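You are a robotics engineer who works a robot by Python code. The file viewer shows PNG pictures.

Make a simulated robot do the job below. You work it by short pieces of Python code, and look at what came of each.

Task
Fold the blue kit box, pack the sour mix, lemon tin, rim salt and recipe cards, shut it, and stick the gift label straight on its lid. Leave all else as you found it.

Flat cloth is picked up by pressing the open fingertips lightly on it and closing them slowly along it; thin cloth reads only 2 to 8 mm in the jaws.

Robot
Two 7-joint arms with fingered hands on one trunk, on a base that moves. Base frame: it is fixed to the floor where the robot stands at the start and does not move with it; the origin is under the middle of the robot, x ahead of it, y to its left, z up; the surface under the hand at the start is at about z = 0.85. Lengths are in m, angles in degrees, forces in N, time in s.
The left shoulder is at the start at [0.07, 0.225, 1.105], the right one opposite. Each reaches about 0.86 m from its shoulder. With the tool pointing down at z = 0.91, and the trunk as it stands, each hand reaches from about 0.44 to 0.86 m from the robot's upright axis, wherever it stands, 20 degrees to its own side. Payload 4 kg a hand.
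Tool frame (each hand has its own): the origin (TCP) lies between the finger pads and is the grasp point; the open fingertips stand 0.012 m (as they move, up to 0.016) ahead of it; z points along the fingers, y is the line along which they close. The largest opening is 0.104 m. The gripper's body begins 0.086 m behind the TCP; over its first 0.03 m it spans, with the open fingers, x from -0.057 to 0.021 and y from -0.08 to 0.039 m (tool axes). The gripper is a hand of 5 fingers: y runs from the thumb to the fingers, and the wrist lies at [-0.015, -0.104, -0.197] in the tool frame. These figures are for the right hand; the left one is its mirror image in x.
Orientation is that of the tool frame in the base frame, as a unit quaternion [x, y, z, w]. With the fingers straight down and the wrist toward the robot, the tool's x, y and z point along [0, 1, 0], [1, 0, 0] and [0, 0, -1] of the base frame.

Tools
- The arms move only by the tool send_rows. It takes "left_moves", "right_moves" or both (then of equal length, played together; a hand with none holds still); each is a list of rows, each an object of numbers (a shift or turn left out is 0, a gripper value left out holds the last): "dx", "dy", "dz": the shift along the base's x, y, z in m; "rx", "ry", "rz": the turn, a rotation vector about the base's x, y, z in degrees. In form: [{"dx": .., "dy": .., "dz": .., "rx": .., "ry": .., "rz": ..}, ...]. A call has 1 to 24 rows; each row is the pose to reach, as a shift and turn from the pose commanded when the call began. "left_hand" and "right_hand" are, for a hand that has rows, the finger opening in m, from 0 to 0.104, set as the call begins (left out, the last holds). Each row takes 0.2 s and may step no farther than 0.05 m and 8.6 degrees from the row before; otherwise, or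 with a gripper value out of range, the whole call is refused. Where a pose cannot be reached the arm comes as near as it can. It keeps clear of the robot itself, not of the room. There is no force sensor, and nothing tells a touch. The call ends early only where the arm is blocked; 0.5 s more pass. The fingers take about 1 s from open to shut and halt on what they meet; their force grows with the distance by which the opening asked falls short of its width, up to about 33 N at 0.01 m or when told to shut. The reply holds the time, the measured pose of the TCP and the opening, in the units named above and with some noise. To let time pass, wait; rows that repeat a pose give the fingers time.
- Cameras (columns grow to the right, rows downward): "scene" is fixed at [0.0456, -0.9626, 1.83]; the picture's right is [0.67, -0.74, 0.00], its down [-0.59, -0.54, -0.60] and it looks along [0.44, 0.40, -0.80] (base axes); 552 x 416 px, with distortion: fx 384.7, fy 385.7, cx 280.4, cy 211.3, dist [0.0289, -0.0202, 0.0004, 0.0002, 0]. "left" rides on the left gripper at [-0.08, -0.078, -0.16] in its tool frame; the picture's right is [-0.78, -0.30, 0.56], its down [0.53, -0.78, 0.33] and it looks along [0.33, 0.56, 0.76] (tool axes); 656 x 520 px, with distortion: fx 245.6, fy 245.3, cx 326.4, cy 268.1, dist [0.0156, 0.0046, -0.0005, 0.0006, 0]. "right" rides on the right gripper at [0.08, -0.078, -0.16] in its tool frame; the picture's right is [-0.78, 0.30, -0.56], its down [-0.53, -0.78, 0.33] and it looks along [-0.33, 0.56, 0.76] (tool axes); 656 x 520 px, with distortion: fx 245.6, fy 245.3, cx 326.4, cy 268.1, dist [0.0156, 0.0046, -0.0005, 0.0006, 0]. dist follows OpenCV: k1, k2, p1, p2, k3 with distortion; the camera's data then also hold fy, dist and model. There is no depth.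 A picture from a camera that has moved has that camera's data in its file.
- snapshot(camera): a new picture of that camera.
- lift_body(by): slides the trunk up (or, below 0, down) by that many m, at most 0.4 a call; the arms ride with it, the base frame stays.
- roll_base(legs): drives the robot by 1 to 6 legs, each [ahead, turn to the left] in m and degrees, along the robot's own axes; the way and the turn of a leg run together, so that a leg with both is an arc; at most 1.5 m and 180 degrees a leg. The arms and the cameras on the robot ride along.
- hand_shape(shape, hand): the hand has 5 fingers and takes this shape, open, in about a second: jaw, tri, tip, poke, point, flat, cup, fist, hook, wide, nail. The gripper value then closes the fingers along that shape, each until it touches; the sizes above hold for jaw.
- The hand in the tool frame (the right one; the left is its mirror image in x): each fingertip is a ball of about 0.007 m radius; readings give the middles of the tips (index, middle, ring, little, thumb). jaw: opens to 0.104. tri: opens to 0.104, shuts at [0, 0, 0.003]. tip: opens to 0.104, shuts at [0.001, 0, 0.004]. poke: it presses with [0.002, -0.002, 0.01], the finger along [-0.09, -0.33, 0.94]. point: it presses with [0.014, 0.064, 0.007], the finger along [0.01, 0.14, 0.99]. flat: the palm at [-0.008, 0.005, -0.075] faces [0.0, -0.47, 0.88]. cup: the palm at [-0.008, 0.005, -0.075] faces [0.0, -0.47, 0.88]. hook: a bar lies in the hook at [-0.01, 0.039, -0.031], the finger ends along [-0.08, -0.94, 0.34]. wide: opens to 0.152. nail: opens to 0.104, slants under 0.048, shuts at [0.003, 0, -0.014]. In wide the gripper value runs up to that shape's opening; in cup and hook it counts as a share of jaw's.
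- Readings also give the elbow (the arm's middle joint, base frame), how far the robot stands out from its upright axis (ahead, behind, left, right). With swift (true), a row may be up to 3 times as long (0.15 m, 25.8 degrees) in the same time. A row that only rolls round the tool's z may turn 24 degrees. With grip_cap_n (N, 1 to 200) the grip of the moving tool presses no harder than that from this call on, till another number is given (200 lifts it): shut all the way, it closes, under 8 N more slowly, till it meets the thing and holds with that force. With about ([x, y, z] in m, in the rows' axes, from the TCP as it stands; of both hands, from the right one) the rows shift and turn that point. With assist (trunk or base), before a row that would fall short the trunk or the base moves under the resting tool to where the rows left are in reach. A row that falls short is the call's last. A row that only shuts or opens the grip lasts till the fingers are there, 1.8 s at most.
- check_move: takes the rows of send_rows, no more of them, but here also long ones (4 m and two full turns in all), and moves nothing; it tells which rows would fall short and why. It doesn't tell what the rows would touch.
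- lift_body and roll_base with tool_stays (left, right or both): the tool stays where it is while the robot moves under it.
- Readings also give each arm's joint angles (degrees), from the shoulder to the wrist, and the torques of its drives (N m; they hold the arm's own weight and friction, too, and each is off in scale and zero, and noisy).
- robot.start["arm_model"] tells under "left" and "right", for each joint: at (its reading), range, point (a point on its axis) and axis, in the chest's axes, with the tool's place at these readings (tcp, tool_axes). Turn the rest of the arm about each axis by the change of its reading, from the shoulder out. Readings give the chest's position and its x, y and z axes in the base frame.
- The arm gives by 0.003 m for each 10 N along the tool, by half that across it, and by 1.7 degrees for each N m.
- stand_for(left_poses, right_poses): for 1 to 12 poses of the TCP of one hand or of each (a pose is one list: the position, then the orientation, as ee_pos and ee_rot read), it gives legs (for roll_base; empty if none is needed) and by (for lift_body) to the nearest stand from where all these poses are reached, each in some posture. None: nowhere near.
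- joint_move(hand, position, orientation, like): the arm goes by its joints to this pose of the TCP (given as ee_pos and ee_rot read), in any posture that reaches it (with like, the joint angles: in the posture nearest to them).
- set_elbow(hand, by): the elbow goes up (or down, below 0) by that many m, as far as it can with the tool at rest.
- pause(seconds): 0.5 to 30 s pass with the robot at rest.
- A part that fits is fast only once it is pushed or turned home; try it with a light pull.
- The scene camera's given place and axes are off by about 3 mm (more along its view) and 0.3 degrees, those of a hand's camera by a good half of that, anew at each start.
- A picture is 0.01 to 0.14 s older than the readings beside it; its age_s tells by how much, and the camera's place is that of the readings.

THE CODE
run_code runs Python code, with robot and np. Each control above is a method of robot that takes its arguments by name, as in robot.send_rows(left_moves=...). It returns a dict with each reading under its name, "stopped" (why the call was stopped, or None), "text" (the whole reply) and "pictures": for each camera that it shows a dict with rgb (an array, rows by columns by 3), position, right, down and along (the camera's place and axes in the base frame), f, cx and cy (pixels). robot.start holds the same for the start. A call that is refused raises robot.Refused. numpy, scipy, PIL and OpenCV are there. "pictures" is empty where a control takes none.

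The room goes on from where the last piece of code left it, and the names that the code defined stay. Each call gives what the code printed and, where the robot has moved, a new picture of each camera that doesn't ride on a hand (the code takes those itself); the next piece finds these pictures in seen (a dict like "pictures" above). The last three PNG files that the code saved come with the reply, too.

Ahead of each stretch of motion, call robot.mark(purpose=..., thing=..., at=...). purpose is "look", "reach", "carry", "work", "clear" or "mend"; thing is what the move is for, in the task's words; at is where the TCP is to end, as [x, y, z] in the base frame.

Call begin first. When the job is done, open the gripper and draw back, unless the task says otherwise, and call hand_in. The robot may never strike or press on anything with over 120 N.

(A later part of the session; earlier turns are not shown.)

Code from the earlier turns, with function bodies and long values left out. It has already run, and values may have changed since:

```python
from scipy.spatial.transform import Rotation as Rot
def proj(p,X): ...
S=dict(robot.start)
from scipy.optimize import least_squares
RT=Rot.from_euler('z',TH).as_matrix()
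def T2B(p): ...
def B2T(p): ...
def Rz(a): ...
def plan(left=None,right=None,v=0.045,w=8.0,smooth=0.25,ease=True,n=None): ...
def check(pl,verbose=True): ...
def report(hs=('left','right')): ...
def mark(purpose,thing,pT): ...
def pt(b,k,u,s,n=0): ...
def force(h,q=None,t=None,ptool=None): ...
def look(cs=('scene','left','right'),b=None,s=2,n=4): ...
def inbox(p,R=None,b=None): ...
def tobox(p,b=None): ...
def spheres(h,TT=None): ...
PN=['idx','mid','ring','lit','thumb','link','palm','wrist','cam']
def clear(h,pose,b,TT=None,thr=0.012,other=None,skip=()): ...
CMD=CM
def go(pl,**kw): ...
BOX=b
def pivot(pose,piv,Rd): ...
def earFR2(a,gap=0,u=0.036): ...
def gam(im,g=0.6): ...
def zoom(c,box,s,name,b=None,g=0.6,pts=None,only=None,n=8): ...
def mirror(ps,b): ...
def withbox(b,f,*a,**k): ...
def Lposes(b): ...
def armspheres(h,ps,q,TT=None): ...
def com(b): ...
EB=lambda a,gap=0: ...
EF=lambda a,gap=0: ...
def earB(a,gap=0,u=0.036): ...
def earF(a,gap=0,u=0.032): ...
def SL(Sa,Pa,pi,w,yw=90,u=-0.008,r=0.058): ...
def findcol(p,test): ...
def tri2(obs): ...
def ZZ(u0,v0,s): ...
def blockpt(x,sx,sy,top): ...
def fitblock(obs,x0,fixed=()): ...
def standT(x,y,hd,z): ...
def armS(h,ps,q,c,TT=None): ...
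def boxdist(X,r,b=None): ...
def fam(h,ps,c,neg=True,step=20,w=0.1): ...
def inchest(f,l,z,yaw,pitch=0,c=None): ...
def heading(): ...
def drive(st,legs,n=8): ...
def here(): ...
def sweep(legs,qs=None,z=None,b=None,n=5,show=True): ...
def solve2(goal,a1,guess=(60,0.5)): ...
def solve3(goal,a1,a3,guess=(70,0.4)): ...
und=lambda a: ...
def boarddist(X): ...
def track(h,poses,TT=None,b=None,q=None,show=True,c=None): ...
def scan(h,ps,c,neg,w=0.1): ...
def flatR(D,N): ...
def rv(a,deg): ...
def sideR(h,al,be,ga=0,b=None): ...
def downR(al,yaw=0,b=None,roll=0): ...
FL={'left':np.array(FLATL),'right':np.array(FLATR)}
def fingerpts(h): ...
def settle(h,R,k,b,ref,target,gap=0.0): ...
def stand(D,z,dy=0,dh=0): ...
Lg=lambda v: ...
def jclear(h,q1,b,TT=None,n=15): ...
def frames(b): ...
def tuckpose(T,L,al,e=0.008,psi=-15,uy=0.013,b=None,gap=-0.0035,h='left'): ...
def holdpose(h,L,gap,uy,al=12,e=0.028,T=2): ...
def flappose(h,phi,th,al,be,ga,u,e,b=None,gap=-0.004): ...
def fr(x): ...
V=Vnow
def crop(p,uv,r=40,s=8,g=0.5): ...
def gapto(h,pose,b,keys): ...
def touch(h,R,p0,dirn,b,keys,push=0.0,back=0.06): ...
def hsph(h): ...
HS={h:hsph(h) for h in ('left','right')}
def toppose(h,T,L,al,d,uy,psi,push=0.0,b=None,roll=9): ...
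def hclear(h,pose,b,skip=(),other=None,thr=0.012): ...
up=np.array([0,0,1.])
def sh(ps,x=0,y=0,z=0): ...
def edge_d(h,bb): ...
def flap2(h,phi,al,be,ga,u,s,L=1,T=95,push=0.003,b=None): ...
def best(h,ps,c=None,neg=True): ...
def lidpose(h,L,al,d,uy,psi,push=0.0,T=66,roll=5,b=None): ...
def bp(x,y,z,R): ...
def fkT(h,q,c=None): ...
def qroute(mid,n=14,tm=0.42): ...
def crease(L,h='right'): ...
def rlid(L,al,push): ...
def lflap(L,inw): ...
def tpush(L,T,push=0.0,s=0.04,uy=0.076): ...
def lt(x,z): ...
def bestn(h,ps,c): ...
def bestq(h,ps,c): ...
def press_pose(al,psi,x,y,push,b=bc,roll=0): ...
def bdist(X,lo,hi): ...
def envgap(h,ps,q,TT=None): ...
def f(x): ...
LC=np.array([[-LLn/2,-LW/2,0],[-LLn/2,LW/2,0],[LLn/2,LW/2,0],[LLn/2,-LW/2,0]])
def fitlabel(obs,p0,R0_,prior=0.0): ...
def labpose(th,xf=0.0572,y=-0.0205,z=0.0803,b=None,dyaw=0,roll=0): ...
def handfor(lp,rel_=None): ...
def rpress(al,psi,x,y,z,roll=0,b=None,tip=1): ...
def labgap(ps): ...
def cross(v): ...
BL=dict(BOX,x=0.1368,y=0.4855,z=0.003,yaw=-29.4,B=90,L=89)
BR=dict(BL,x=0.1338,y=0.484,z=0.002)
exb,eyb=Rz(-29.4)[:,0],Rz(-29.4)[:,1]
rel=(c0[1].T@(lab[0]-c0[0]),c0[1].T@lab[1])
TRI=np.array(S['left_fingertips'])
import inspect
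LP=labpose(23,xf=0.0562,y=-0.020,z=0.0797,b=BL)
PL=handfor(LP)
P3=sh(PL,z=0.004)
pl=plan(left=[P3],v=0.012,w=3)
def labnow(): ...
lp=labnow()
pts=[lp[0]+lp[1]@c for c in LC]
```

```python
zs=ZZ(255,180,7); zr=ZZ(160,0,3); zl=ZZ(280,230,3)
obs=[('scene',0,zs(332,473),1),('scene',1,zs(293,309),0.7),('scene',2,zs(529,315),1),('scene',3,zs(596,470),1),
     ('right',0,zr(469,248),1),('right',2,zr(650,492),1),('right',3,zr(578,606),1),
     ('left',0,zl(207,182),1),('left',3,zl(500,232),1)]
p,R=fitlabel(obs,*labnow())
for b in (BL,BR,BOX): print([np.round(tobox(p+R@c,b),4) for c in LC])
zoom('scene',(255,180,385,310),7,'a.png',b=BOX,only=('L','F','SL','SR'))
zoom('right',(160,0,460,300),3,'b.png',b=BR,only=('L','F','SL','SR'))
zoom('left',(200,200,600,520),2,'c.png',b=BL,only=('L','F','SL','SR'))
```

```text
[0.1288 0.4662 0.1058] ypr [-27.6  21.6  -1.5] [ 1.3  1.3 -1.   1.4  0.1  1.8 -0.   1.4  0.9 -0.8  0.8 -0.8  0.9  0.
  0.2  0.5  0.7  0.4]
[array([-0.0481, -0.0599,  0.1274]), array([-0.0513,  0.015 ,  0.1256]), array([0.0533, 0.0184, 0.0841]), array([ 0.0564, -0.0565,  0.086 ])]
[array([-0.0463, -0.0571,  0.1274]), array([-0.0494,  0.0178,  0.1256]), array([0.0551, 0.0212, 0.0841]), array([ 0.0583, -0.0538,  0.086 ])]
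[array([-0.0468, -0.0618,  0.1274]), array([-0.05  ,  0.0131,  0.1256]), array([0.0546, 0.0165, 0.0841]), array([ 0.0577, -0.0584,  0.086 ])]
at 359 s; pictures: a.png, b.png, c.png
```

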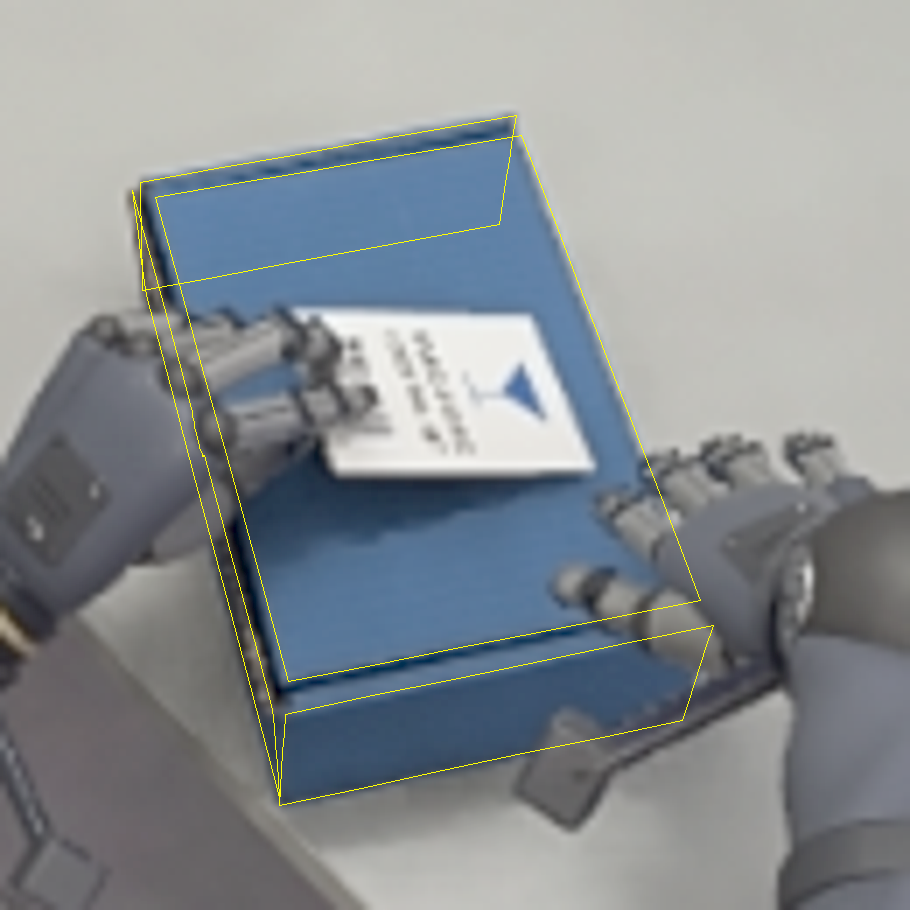

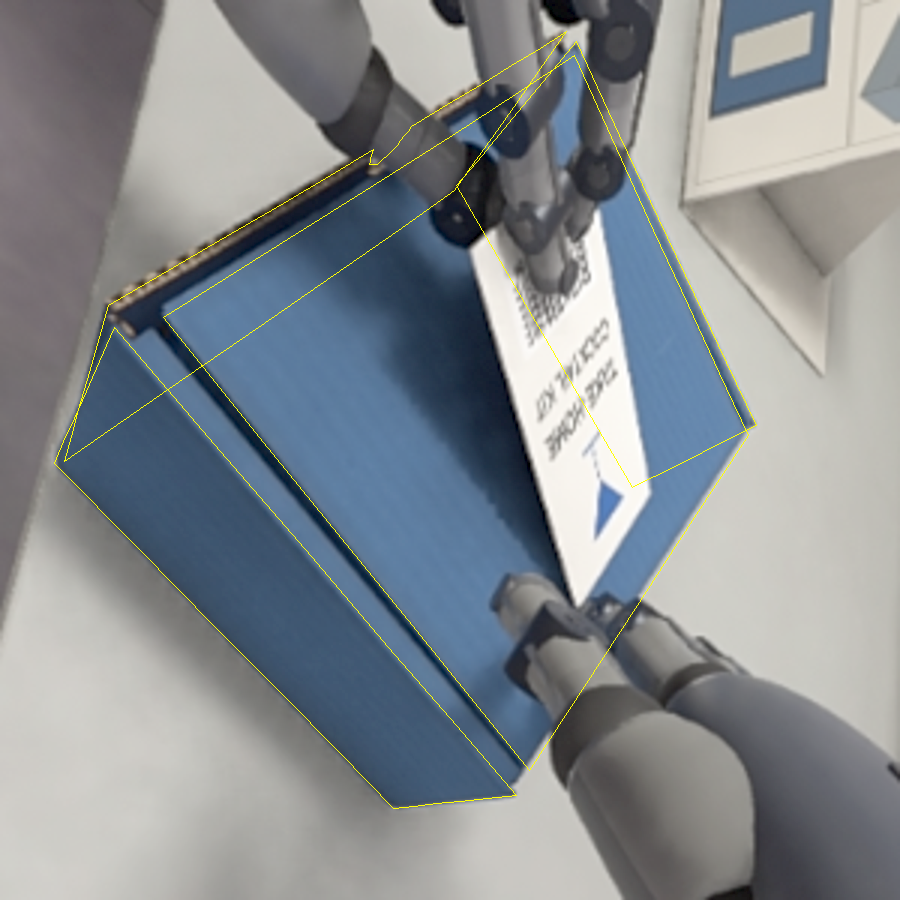

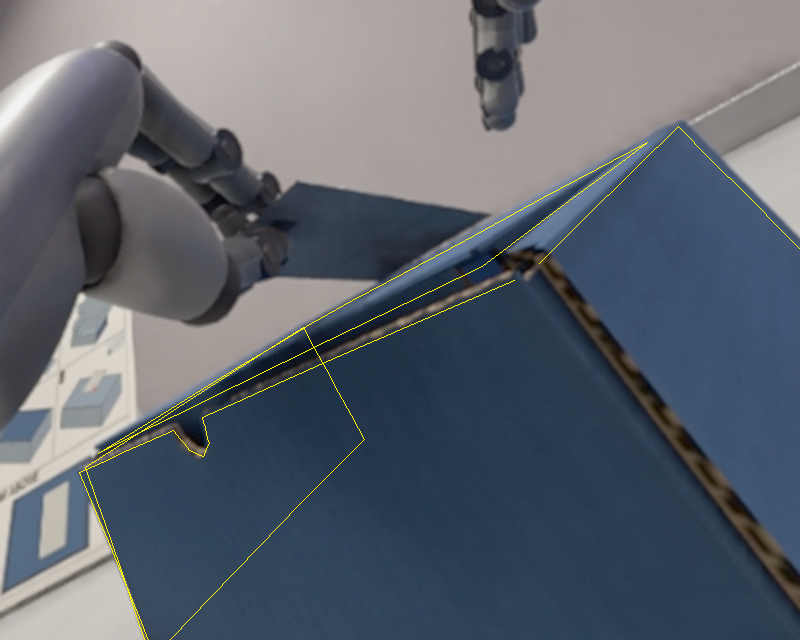

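```python
from scipy.ndimage import map_coordinates, gaussian_filter
def edgepts(c,a,b_,n=20,rng=3.0,ch=None,sign=0,t0=0.1,t1=0.9):
    im=V[c]['rgb'].astype(float); g=im.mean(2) if ch is None else im@np.array(ch)
    g=gaussian_filter(g,0.5); a=np.array(a,float); b_=np.array(b_,float); d=(b_-a)/np.linalg.norm(b_-a); nn=np.array([-d[1],d[0]]); out=[]
    for t in np.linspace(t0,t1,n):
        q=a+(b_-a)*t; ss=np.arange(-rng,rng+0.01,0.1)
        prof=np.mean([map_coordinates(g,[(q[1]+ss*nn[1]+k*d[1]),(q[0]+ss*nn[0]+k*d[0])],order=3) for k in (-0.7,0,0.7)],0)
        gr=np.gradient(prof); gr=np.abs(gr) if sign==0 else gr*sign; i=gr.argmax(); out.append(q+nn*ss[i])
    return np.array(out)
def rays(c,uv):
    P=V[c]; K=np.array([[P['f'],0,P['cx']],[0,P.get('fy',P['f']),P['cy']],[0,0,1]])
    import cv2
    u=cv2.undistortPoints(np.array(uv,float).reshape(-1,1,2),K,np.array(P['dist'],float)).reshape(-1,2)
    D=u[:,:1]*np.array(P['right'])+u[:,1:]*np.array(P['down'])+np.array(P['along']); D=D@RT
    return D/np.linalg.norm(D,axis=1)[:,None]
def eplane(c,uv):
    D=rays(c,uv); n=np.linalg.svd(D)[2][-1]; r=D@n; k=np.abs(r)<2.0*r.std()+1e-9; n=np.linalg.svd(D[k])[2][-1]; return n,(D[k]@n).std()*V[c]['f']
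def yp(d): 
    d=d/np.linalg.norm(d); return round(float((np.degrees(np.arctan2(d[1],d[0]))+90)%180-90),2),round(float(np.degrees(np.arcsin(d[2]))),2)
red=(1,0,0)
E={}
E['s_far']=eplane('scene',edgepts('scene',zs(529,315),zs(596,470),ch=red,rng=2))
E['s_r']=eplane('scene',edgepts('scene',zs(332,473),zs(596,470),ch=red,rng=2))
E['s_l']=eplane('scene',edgepts('scene',zs(293,309),zs(529,315),ch=red,rng=2,t0=0.2))
E['r_far']=eplane('right',edgepts('right',zr(650,492),zr(578,606),ch=red,rng=2,t1=0.8))
E['r_r']=eplane('right',edgepts('right',zr(469,248),zr(578,606),ch=red,rng=2,t1=0.85))
E['r_l']=eplane('right',edgepts('right',zr(600,212),zr(650,492),ch=red,rng=2))
E['l_r']=eplane('left',edgepts('left',zl(207,182),zl(500,232),ch=red,rng=2))
E['l_l']=eplane('left',edgepts('left',zl(180,322),zl(330,329),ch=red,rng=2))
E['s_back']=eplane('scene',edgepts('scene',zs(517,135),zs(640,450),ch=red,rng=2))
E['r_back']=eplane('right',edgepts('right',zr(750,428),zr(640,590),ch=red,rng=2))
E['s_botR']=eplane('scene',edgepts('scene',zs(282,803),zs(510,757),ch=red,rng=2))
E['r_botR']=eplane('right',edgepts('right',zr(60,465),zr(392,805),ch=red,rng=2))
E['s_topL']=eplane('scene',edgepts('scene',zs(145,180),zs(512,115),ch=red,rng=1.5))
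E['r_topL']=eplane('right',edgepts('right',zr(640,185),zr(752,420),ch=red,rng=1.5))
for k,v in E.items(): print(k,np.round(v[0],3),round(v[1],2),'horiz yaw',yp(np.cross(v[0],[0,0,1])))
def common(ks):
    N=np.array([E[k][0] for k in ks]); u,s,vt=np.linalg.svd(N); return vt[-1],s
dl,s=common(['s_r','s_l','r_r','r_l','l_r','l_l']); print('long',yp(dl),s)
dl2,s=common(['s_r','s_l','r_r','r_l']); print('long',yp(dl2),s)
df,s=common(['s_far','r_far']); print('far',yp(df),s, 'dot',df@dl)
db,s=common(['s_back','r_back']); print('back',yp(db),s)
```

```text
s_far [ 0.846 -0.431  0.316] 0.03 horiz yaw (63.02, 0.0)
s_r [-0.566 -0.639 -0.52 ] 0.07 horiz yaw (-41.53, 0.0)
s_l [-0.572 -0.588 -0.572] 0.09 horiz yaw (-44.25, 0.0)
r_far [ 0.788 -0.393  0.475] 0.04 horiz yaw (63.49, 0.0)
r_r [-0.541 -0.369 -0.756] 0.07 horiz yaw (-55.72, 0.0)
r_l [-0.507 -0.251 -0.824] 0.07 horiz yaw (-63.71, 0.0)
l_r [-0.017 -0.67   0.742] 0.1 horiz yaw (-1.44, 0.0)
l_l [ 0.121 -0.509  0.852] 0.08 horiz yaw (13.38, 0.0)
s_back [-0.827  0.466 -0.315] 0.06 horiz yaw (60.63, -0.0)
r_back [ 0.751 -0.422  0.507] 0.04 horiz yaw (60.68, 0.0)
s_botR [-0.454 -0.797 -0.399] 0.08 horiz yaw (-29.65, 0.0)
r_botR [0.447 0.792 0.416] 0.04 horiz yaw (-29.42, 0.0)
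s_topL [0.391 0.696 0.602] 0.09 horiz yaw (-29.32, 0.0)
r_topL [-0.223 -0.391 -0.893] 0.04 horiz yaw (-29.69, 0.0)
long (-27.74, -21.94) [2.04238093 1.352269   0.00697805]
long (-27.39, -22.24) [1.95806284 0.40737579 0.00590657]
far (62.26, 2.28) [1.40889019 0.12259048] dot -0.014938035875243718
back (60.56, 0.21) [1.40629436 0.14945292]
at 359 s; pictures: none, as the robot has not moved
```

```python
for b in (BL,BR):
    o,Rr,pg=frames(b)['L']; print(np.round(o,4),np.round(Rr[:,2],3),[np.round(tobox(pt(b,'L',u,s),b),4) for u,s in pg])
# refined label orientation
xl=dl*np.sign(dl@exb); 
Nf=np.array([E['s_far'][0],E['r_far'][0],xl]); yl=np.linalg.svd(Nf)[2][-1]; yl*=np.sign(yl@eyb); yl-=xl*(xl@yl); yl/=np.linalg.norm(yl)
Rl=np.c_[xl,yl,np.cross(xl,yl)]; print(np.round(Rot.from_matrix(Rl).as_euler('ZYX',degrees=True),2))
def fpos(c_obs,Rl,p0):
    f=lambda x:np.concatenate([(proj(V[c],T2B(p0+x*0.001+Rl@LC[i]))-uv)*w for c,i,uv,w in c_obs])
    s=least_squares(f,np.zeros(3)); print(np.round(s.fun,1)); return p0+s.x*0.001
pl_=fpos(obs,Rl,p)
for b in (BL,BR,BOX): print([np.round(tobox(pl_+Rl@c,b),4) for c in LC])
print([np.round(tobox(labnow()[0]+labnow()[1]@c,BL),4) for c in LC])
```

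```text
[0.2078 0.4455 0.0815] [-0.015  0.009 -1.   ] [array([ 0.0815, -0.1145,  0.0815]), array([0.0815, 0.1145, 0.0815]), array([-0.0785,  0.1145,  0.0843]), array([-0.0785, -0.1145,  0.0843])]
[0.2048 0.444  0.0805] [-0.015  0.009 -1.   ] [array([ 0.0815, -0.1145,  0.0805]), array([0.0815, 0.1145, 0.0805]), array([-0.0785,  0.1145,  0.0833]), array([-0.0785, -0.1145,  0.0833])]
[-27.74  21.94  -1.31]
[ 1.3  1.2 -0.9  1.2  0.2  1.8 -0.1  1.5  1.2 -0.9  0.8 -0.6  0.6  0.1
 -0.1  0.3  1.   0.7]
[array([-0.048 , -0.0597,  0.1276]), array([-0.0509,  0.0152,  0.1261]), array([0.0535, 0.0183, 0.084 ]), array([ 0.0563, -0.0567,  0.0856])]
[array([-0.0462, -0.0569,  0.1276]), array([-0.049 ,  0.018 ,  0.1261]), array([0.0553, 0.021 , 0.084 ]), array([ 0.0581, -0.0539,  0.0856])]
[array([-0.0467, -0.0616,  0.1276]), array([-0.0496,  0.0133,  0.1261]), array([0.0548, 0.0163, 0.084 ]), array([ 0.0576, -0.0586,  0.0856])]
[array([-0.0474, -0.0575,  0.1277]), array([-0.0474,  0.0175,  0.1277]), array([0.0562, 0.0175, 0.0837]), array([ 0.0562, -0.0575,  0.0837])]
at 359 s; pictures: none, as the robot has not moved
```

```python
Pc,Rc=CMD['left']; rel=(Rc.T@(pl_-Pc),Rc.T@Rl)
BLx=dict(BL,yaw=-29.45)
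LP=labpose(22,xf=0.0556,y=-0.0202,z=0.0832,b=BLx); PL=handfor(LP)
print(np.round(PL[0]-Pc,4),np.round(Rot.from_matrix(PL[1]@Rc.T).as_rotvec(degrees=True),2), clear('left',PL,BL,None,0.03))
RP=rpress(38,86,0.047,-0.024,0.0932,roll=-16,tip=0,b=BR)
print([np.round(tobox(RP[0]+RP[1]@t,BR),4) for t in FL['right']])
print('now',[np.round(tobox(CMD['right'][0]+CMD['right'][1]@t,BR),4) for t in FL['right']])
print(hclear('right',RP,BR,thr=0.03))
# distances of right-hand spheres to label plane and to the left hand
sp=HS['right']; X=RP[0]+sp[:,:3]@RP[1].T
loc=(X-LP[0])@LP[1]; q=np.c_[np.abs(loc[:,0])-0.05625,np.abs(loc[:,1])-0.0375,np.abs(loc[:,2])]
d=np.linalg.norm(np.maximum(q,0),axis=1)-sp[:,3]
for i in np.argsort(d)[:6]: print(PN[int(sp[i,4])],round(d[i]*1000,1),np.round(tobox(X[i],BR),3))
s2=spheres('left'); X2=PL[0]+s2[:,:3]@PL[1].T
print('hand gap',(np.linalg.norm(X[:,None]-X2[None],axis=-1)-sp[:,3:4]-s2[:,3][None]).min())
print('left tips',[np.round(tobox(PL[0]+PL[1]@np.array(t),BL),4) for t in S['left_fingertips']])
pl=plan(left=[PL],right=[sh(RP,z=0.016),sh(RP,z=0.003)],v=0.025,w=5)
print(len(pl['left']),check(pl,False)['text'])
```

```text
[ 0.0014  0.0011 -0.0015] [ 1.09 -0.52 -2.2 ] {'F': ('link', 14), 'L': ('link', 13), 'T': ('link', 13)}
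[array([ 0.047 , -0.024 ,  0.0932]), array([ 0.0684, -0.0127,  0.0908]), array([ 0.0901, -0.0178,  0.1016]), array([ 0.1109, -0.0385,  0.1197]), array([ 0.0167, -0.0609,  0.1155])]
now [array([ 0.0501, -0.0914,  0.1205]), array([ 0.0711, -0.0794,  0.1181]), array([ 0.093 , -0.0837,  0.1289]), array([ 0.1145, -0.1037,  0.147 ]), array([ 0.0211, -0.1294,  0.1428])]
{'B': ('mid', 9), 'L': ('mid', 2)}
idx -1.3 [ 0.047 -0.024  0.093]
idx 0.9 [ 0.047 -0.027  0.096]
idx 3.1 [ 0.046 -0.029  0.098]
idx 5.3 [ 0.046 -0.032  0.101]
mid 6.6 [ 0.068 -0.013  0.091]
idx 7.5 [ 0.046 -0.034  0.104]
hand gap 0.04509210020979126
left tips [array([-0.0307, -0.027 ,  0.1239]), array([-0.0387, -0.0098,  0.1271]), array([-0.1056, -0.0209,  0.1412]), array([-0.1143, -0.0123,  0.1423]), array([-0.0389, -0.0202,  0.1145])]
5 every row is in reach
left fingertips at the last pose, as now bent (base frame): [[0.503, -0.637, 0.973], [0.507, -0.617, 0.977], [0.446, -0.588, 0.991], [0.444, -0.577, 0.992], [0.502, -0.626, 0.965]]
right fingertips at the last pose, as now bent (base frame): [[0.566, -0.68, 0.946], [0.592, -0.684, 0.944], [0.604, -0.7, 0.955], [0.612, -0.726, 0.977], [0.52, -0.694, 0.969]]
at 359 s; pictures: scene
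```

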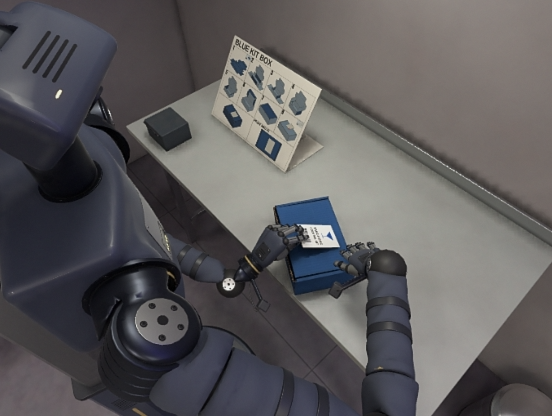

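```python
pl=plan(left=[PL],right=[sh(RP,z=0.018,y=-0.008),sh(RP,z=0.004)],v=0.022,w=5)
mark('carry','gift label',PL[0])
go(pl)
look(); print(force('right'),force('left'))
lp=labnow()
pts=[lp[0]+lp[1]@c for c in LC]
for c in ('scene','right','left'): print(c,[np.round(proj(V[c],T2B(q)),1) for q in pts])
zoom('scene',(255,180,385,310),7,'a.png')
zoom('right',(160,0,460,330),3,'b.png')
zoom('left',(280,230,600,450),3,'c.png')
```

```text
left T [0.0933 0.4861 0.1244] err mm [-1.3 -0.1 -0.3] ang 0.4 w 0.0001 q [-5.7, 8.6, -52.1, 87.2, 61.0, 66.7, -68.6] tq [3.76, -2.98, -0.64, 5.46, -0.74, 0.51, 0.01]
right T [0.1352 0.3438 0.0945] err mm [-0.1 -0.5  0.4] ang 0.2 w 0.0959 q [59.2, 36.0, -81.8, 94.5, 63.7, -53.1, -25.6] tq [14.18, 1.45, 7.31, 3.34, 0.08, 0.71, -0.04]
[-0.3 -0.6 -1. ] [ 1.1 -0.1  0.7]
Traceback (most recent call last):
  File "code278", line 7, in <module>
    for c in ('scene','right','left'): print(c,[np.round(proj(V[c],T2B(q)),1) for q in pts])
                                                         ~~~~^^^^^^^^^^^^^
  File "code2", line 10, in proj
    Y=(X.reshape(-1,3)-np.asarray(p['position']))@Rc(p).T
                                                  ~~^^^
TypeError: 'numpy.ndarray' object is not callable
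at 361 s; pictures: scene, scene.png, left.png, right.png
```

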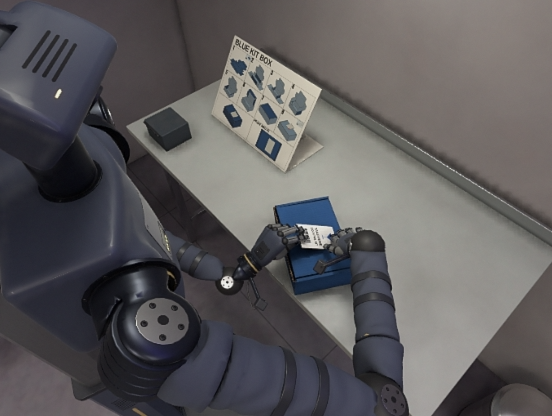

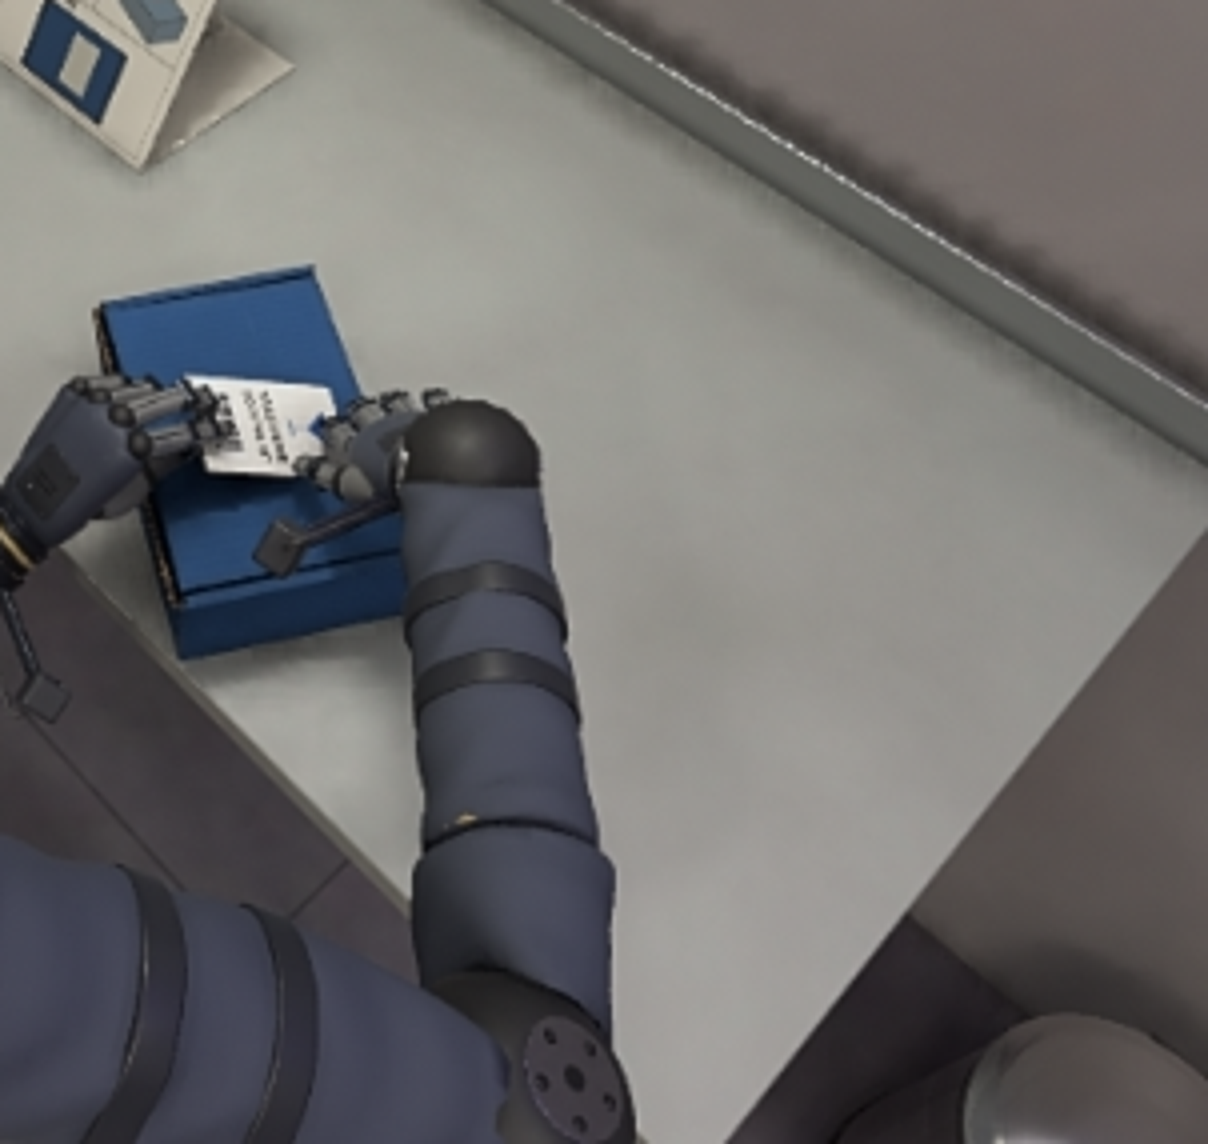

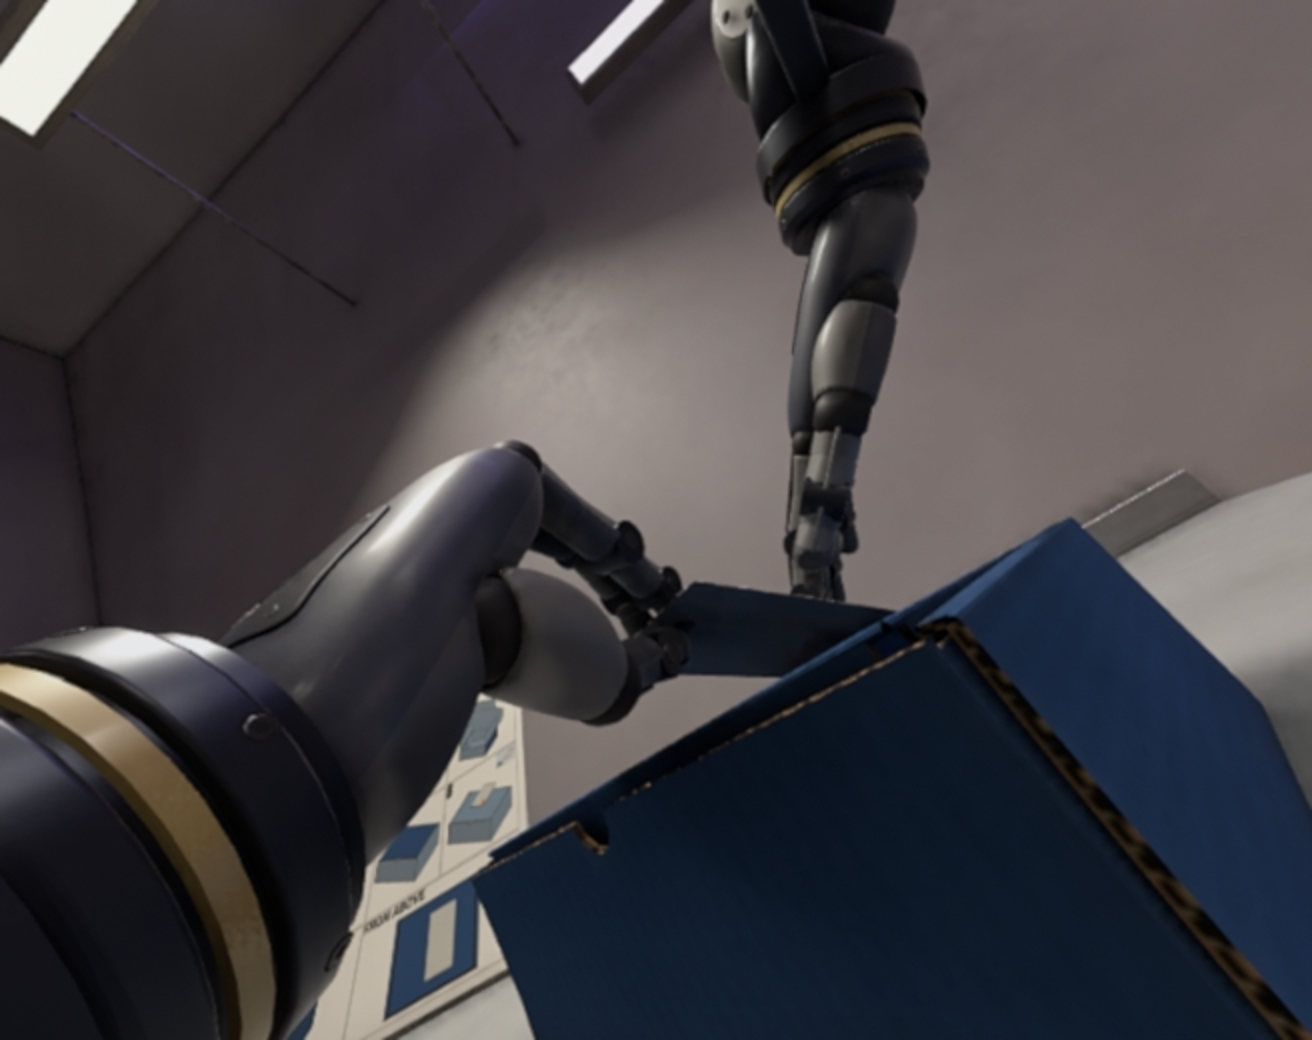

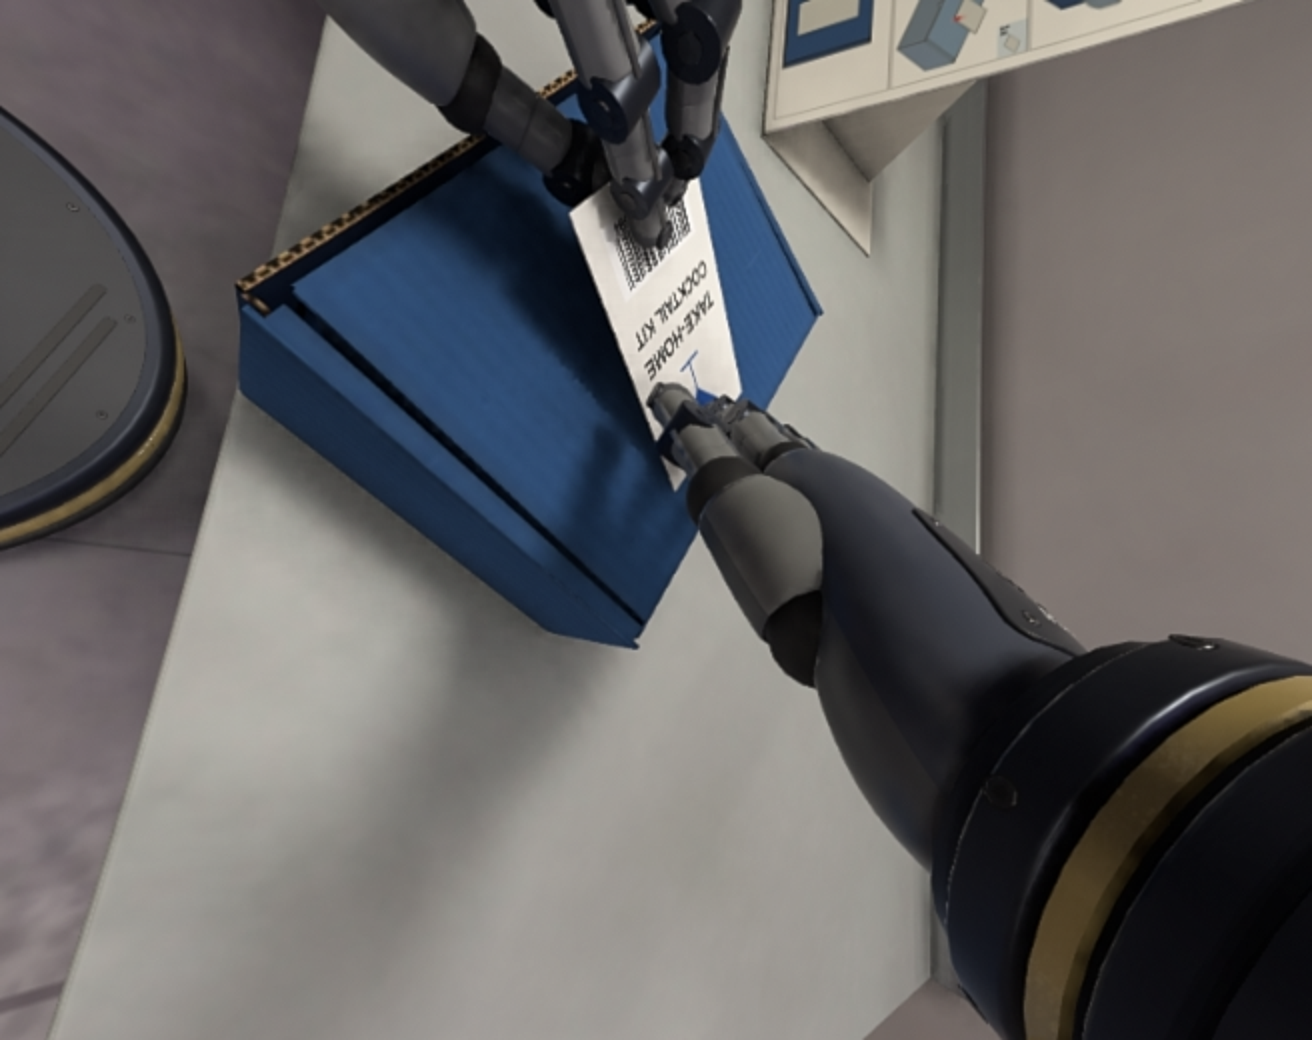

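```python
def Rc(p): return np.array([p['right'],p['down'],p['along']],float)
import types
mine={'Pc','Rr','E','obs','rays','yp','common','red','dl','dl2','df','db','Nf','xl','yl','Rl','pl_','LP','P3','zs','zr','zl','loc','s2','X2','sp','BLx','RP','edgepts','eplane','fpos','labnow'}
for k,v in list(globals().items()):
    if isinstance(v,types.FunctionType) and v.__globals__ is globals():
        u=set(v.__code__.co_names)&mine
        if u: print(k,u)
lp=labnow(); pts=[lp[0]+lp[1]@c for c in LC]
U={c:[proj(V[c],T2B(q)) for q in pts] for c in V}
print(U)
def measlab(U,tr={}):
    E={}
    for nm,c,i,j,t0,t1 in tr: E[nm]=eplane(c,edgepts(c,U[c][i],U[c][j],ch=red,rng=2.5,t0=t0,t1=t1))
    return E
E=measlab(U,[('s_r','scene',0,3,0.1,0.5),('s_l','scene',1,2,0.2,0.9),('r_r','right',0,3,0.1,0.6),('r_l','right',1,2,0.3,0.9),('l_r','left',0,3,0.1,0.45),('l_l','left',1,2,0.5,0.9)])
for k,v in E.items(): print(k,np.round(v[0],3),round(v[1],2))
for ks in (list(E),['s_r','s_l','r_r','r_l'],['r_r','r_l','l_r','l_l']):
    d_,s_=common(ks); print(yp(d_),s_)
zoom('scene',(255,180,385,310),7,'a.png',pts=pts)
zoom('right',(230,40,430,280),4,'b.png',pts=pts)
zoom('left',(280,230,600,450),3,'c.png',pts=pts)
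```

```text
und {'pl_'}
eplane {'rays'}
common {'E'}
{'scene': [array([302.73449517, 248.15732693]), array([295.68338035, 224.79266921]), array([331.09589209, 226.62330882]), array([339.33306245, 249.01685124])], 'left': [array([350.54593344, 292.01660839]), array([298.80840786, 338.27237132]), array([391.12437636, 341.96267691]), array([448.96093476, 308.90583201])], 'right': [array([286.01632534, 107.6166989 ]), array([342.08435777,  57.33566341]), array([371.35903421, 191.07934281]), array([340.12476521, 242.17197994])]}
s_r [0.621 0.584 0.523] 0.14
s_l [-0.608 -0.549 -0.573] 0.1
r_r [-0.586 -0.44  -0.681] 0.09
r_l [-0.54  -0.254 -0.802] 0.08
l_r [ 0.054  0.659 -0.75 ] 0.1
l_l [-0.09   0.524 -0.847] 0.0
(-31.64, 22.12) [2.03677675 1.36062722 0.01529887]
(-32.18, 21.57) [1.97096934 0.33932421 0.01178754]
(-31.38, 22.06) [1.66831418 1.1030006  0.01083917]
at 361 s; pictures: a.png, b.png, c.png
```

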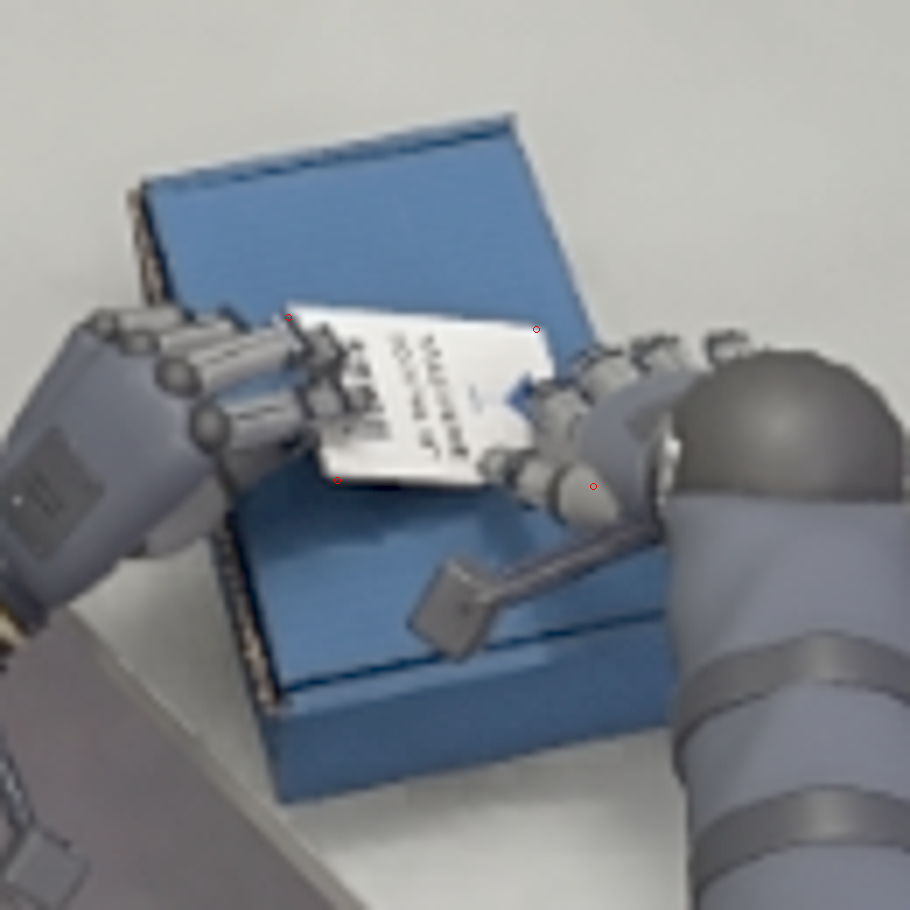

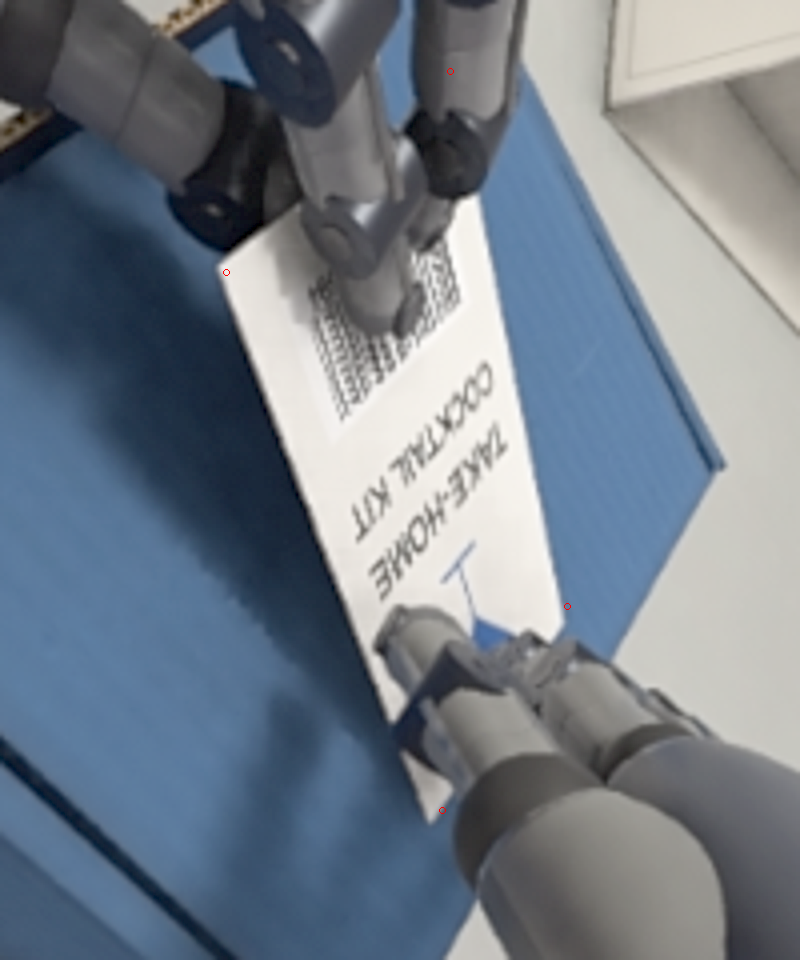

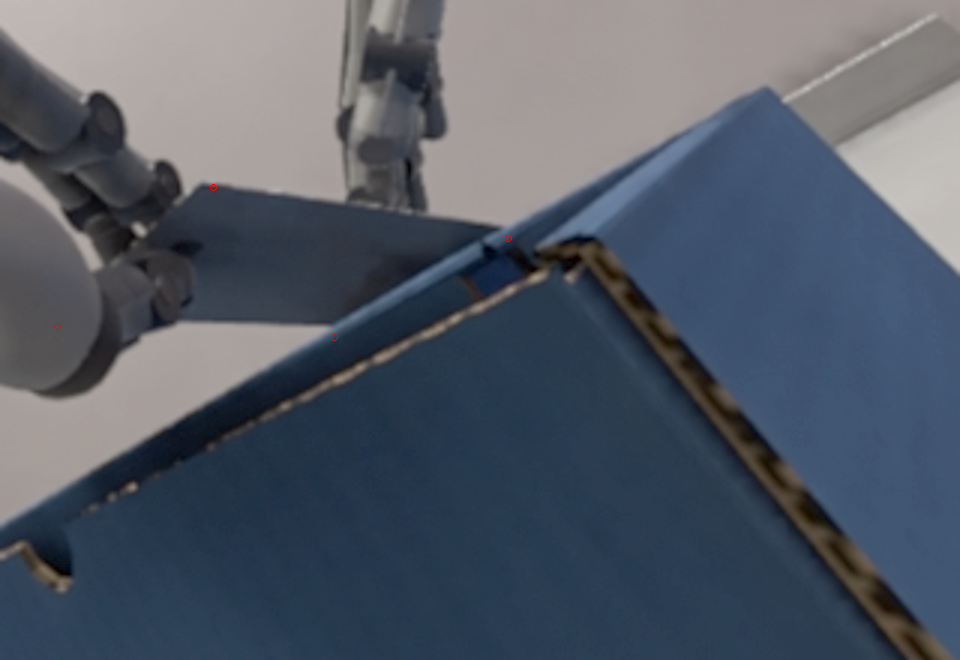

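```python
zr=ZZ(230,40,4)
CB={'scene':dict(BOX,z=0.0),'right':BR,'left':BL}
def b2t(x,b): return inbox(x,b=b)+up*b.get('z',0)
def fitlab2(edges,corners,x0):
    # pose in box frame: centre xyz (mm), yaw,pitch,roll
    RY={k:(rays(c,uv),c,i,j) for k,(c,i,j,uv) in edges.items()}
    def mk(x): return x[:3]*0.001,Rot.from_euler('ZYX',x[3:6],degrees=True).as_matrix()
    def f(x):
        p,R=mk(x); out=[]
        for k,(D,c,i,j) in RY.items():
            C=B2T(np.array(V[c]['position'])); a=b2t(p+R@LC[i],CB[c])-C; b_=b2t(p+R@LC[j],CB[c])-C
            n=np.cross(a,b_); n/=np.linalg.norm(n); r=D@n*V[c]['f']; r=r-0.75*r.mean(); out.append(r)
        for c,i,uv,w in corners: out.append((proj(V[c],T2B(b2t(p+R@LC[i],CB[c])))-uv)*w)
        return np.concatenate(out)
    s=least_squares(f,np.array(x0,float),loss='soft_l1',f_scale=0.3); p,R=mk(s.x)
    print(np.round(s.x,2),'rms',np.round(s.fun.std(),2),np.round(s.fun[len(s.fun)-2*len(corners):],1)); print([np.round((p+R@c)*1000,1) for c in LC]); return p,R
def EP(c,a,b_,**k): return edgepts(c,a,b_,ch=red,**{'rng':2,**k})
ed={'s_r':('scene',0,3,EP('scene',zs(327,478),zs(475,487))),'s_l':('scene',1,2,EP('scene',zs(290,303),zs(540,324))),
    'r_r':('right',0,3,EP('right',zr(217,266),zr(385,715))),'r_l':('right',1,2,EP('right',zr(480,200),zr(566,622))),
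    'r_n':('right',0,1,EP('right',zr(217,266),zr(298,200),n=8)),
    'l_r':('left',0,3,np.r_[EP('left',zl(203,182),zl(345,203),n=10),EP('left',zl(430,214),zl(500,226),n=6)]),'l_l':('left',1,2,EP('left',zl(185,321),zl(335,324))),
    'l_n':('left',0,1,EP('left',zl(203,182),zl(150,233),n=8,t1=0.5))}
co=[('scene',0,zs(327,478),0.5),('scene',1,zs(288,303),0.5),('scene',2,zs(541,324),0.5),('right',0,zr(217,266),0.5),('right',2,zr(566,622),0.5),('right',3,zr(430,826),0.5),('left',0,zl(203,182),0.5)]
pb,Rb_=fitlab2(ed,co,[3,-20,102,0,22,0])
print(BOX['z'] if 'z' in BOX else None)
zoom('right',(100,0,460,340),3,'b.png',b=BR,only=('L','F','SL','SR'))
```

```text
[ 5.3600e+00 -2.0970e+01  1.0317e+02 -2.3100e+00  2.2050e+01  1.0000e-02] rms 0.27 [ 0.4 -0.2  0.3  0.6  0.   0.6  0.1 -0.2 -0.2  0.2  0.1 -0.3  0.6  0.2]
[array([-48.2, -56.3, 124.3]), array([-45.2,  18.6, 124.3]), array([59. , 14.4, 82.1]), array([ 55.9, -60.5,  82. ])]
0.002
at 361 s; pictures: b.png
```

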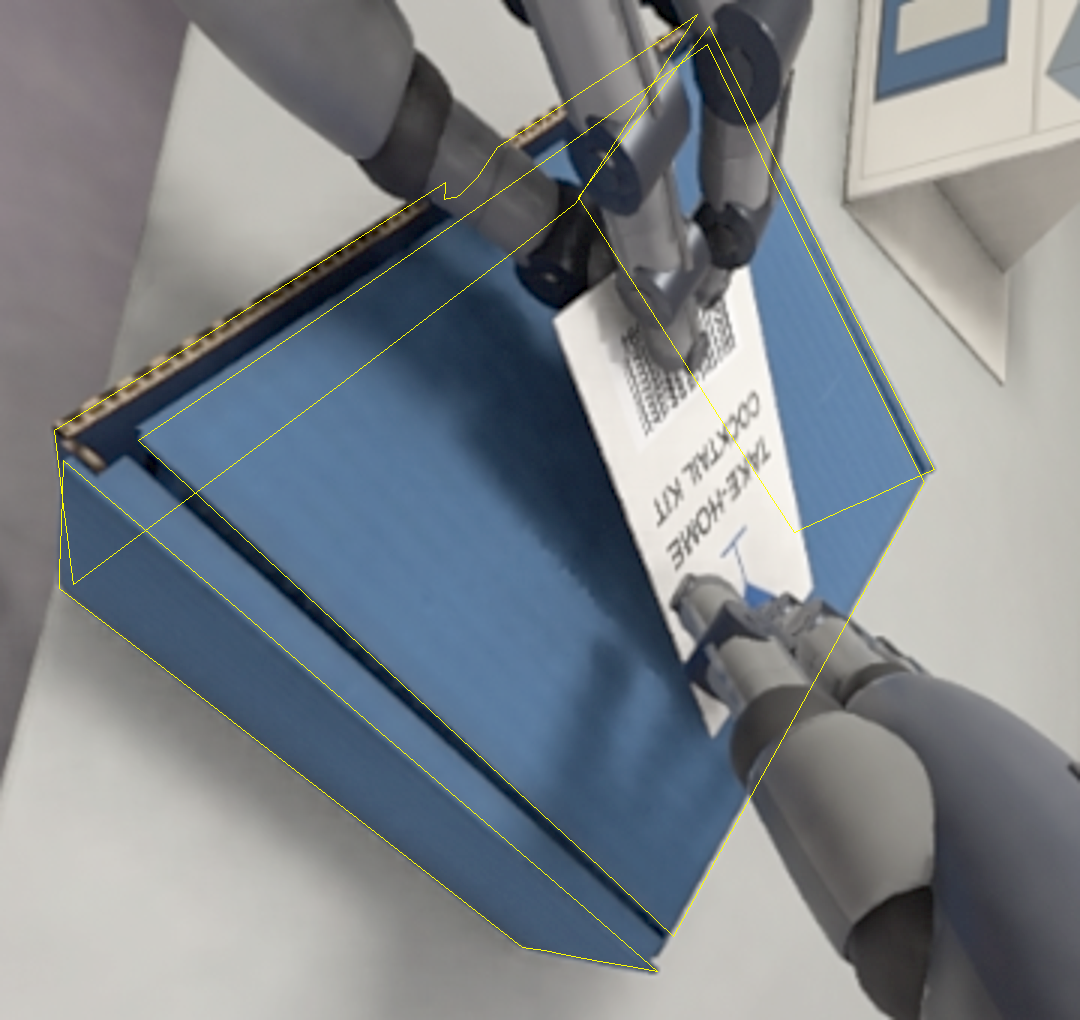

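```python
CB['scene']=BOX
pb,Rb_=fitlab2(ed,co,[3,-20,102,0,22,0])
farc=b2t(pb+Rb_@np.array([0.05625,0,0]),BL)
Q=Rz(2.2); P0,R0_=CMD['left']
PL2=sh((farc+Q@(P0-farc),Q@R0_),y=0.0015,x=-0.0005)
print(np.round(PL2[0]-P0,4))
pl=plan(left=[PL2],n=2)
mark('carry','gift label',PL2[0])
go(pl)
look(); print(force('right'),force('left'))
zoom('scene',(255,180,385,310),7,'a.png')
zoom('right',(230,40,430,280),4,'b.png')
zoom('left',(280,230,600,450),3,'c.png')
```

```text
[ 5.3500e+00 -2.1050e+01  1.0315e+02 -2.3100e+00  2.2040e+01 -2.0000e-02] rms 0.26 [ 0.5 -0.4  0.3  0.4  0.1  0.4  0.  -0.2 -0.2  0.2  0.  -0.3  0.6  0.1]
[array([-48.3, -56.4, 124.3]), array([-45.2,  18.5, 124.2]), array([59. , 14.3, 82. ]), array([ 55.9, -60.6,  82. ])]
[-0.0015 -0.0016  0.    ]
left T [0.0918 0.4844 0.1243] err mm [-1.2 -0.1 -0.4] ang 0.3 w 0.0001 q [-6.1, 7.1, -51.7, 86.6, 60.9, 67.6, -70.0] tq [3.42, -3.04, -0.79, 5.6, -0.56, 0.44, 0.06]
[-0.3 -0.6 -0.8] [ 1.  -0.1  1.2]
at 362 s; pictures: scene, a.png, b.png, c.png
```

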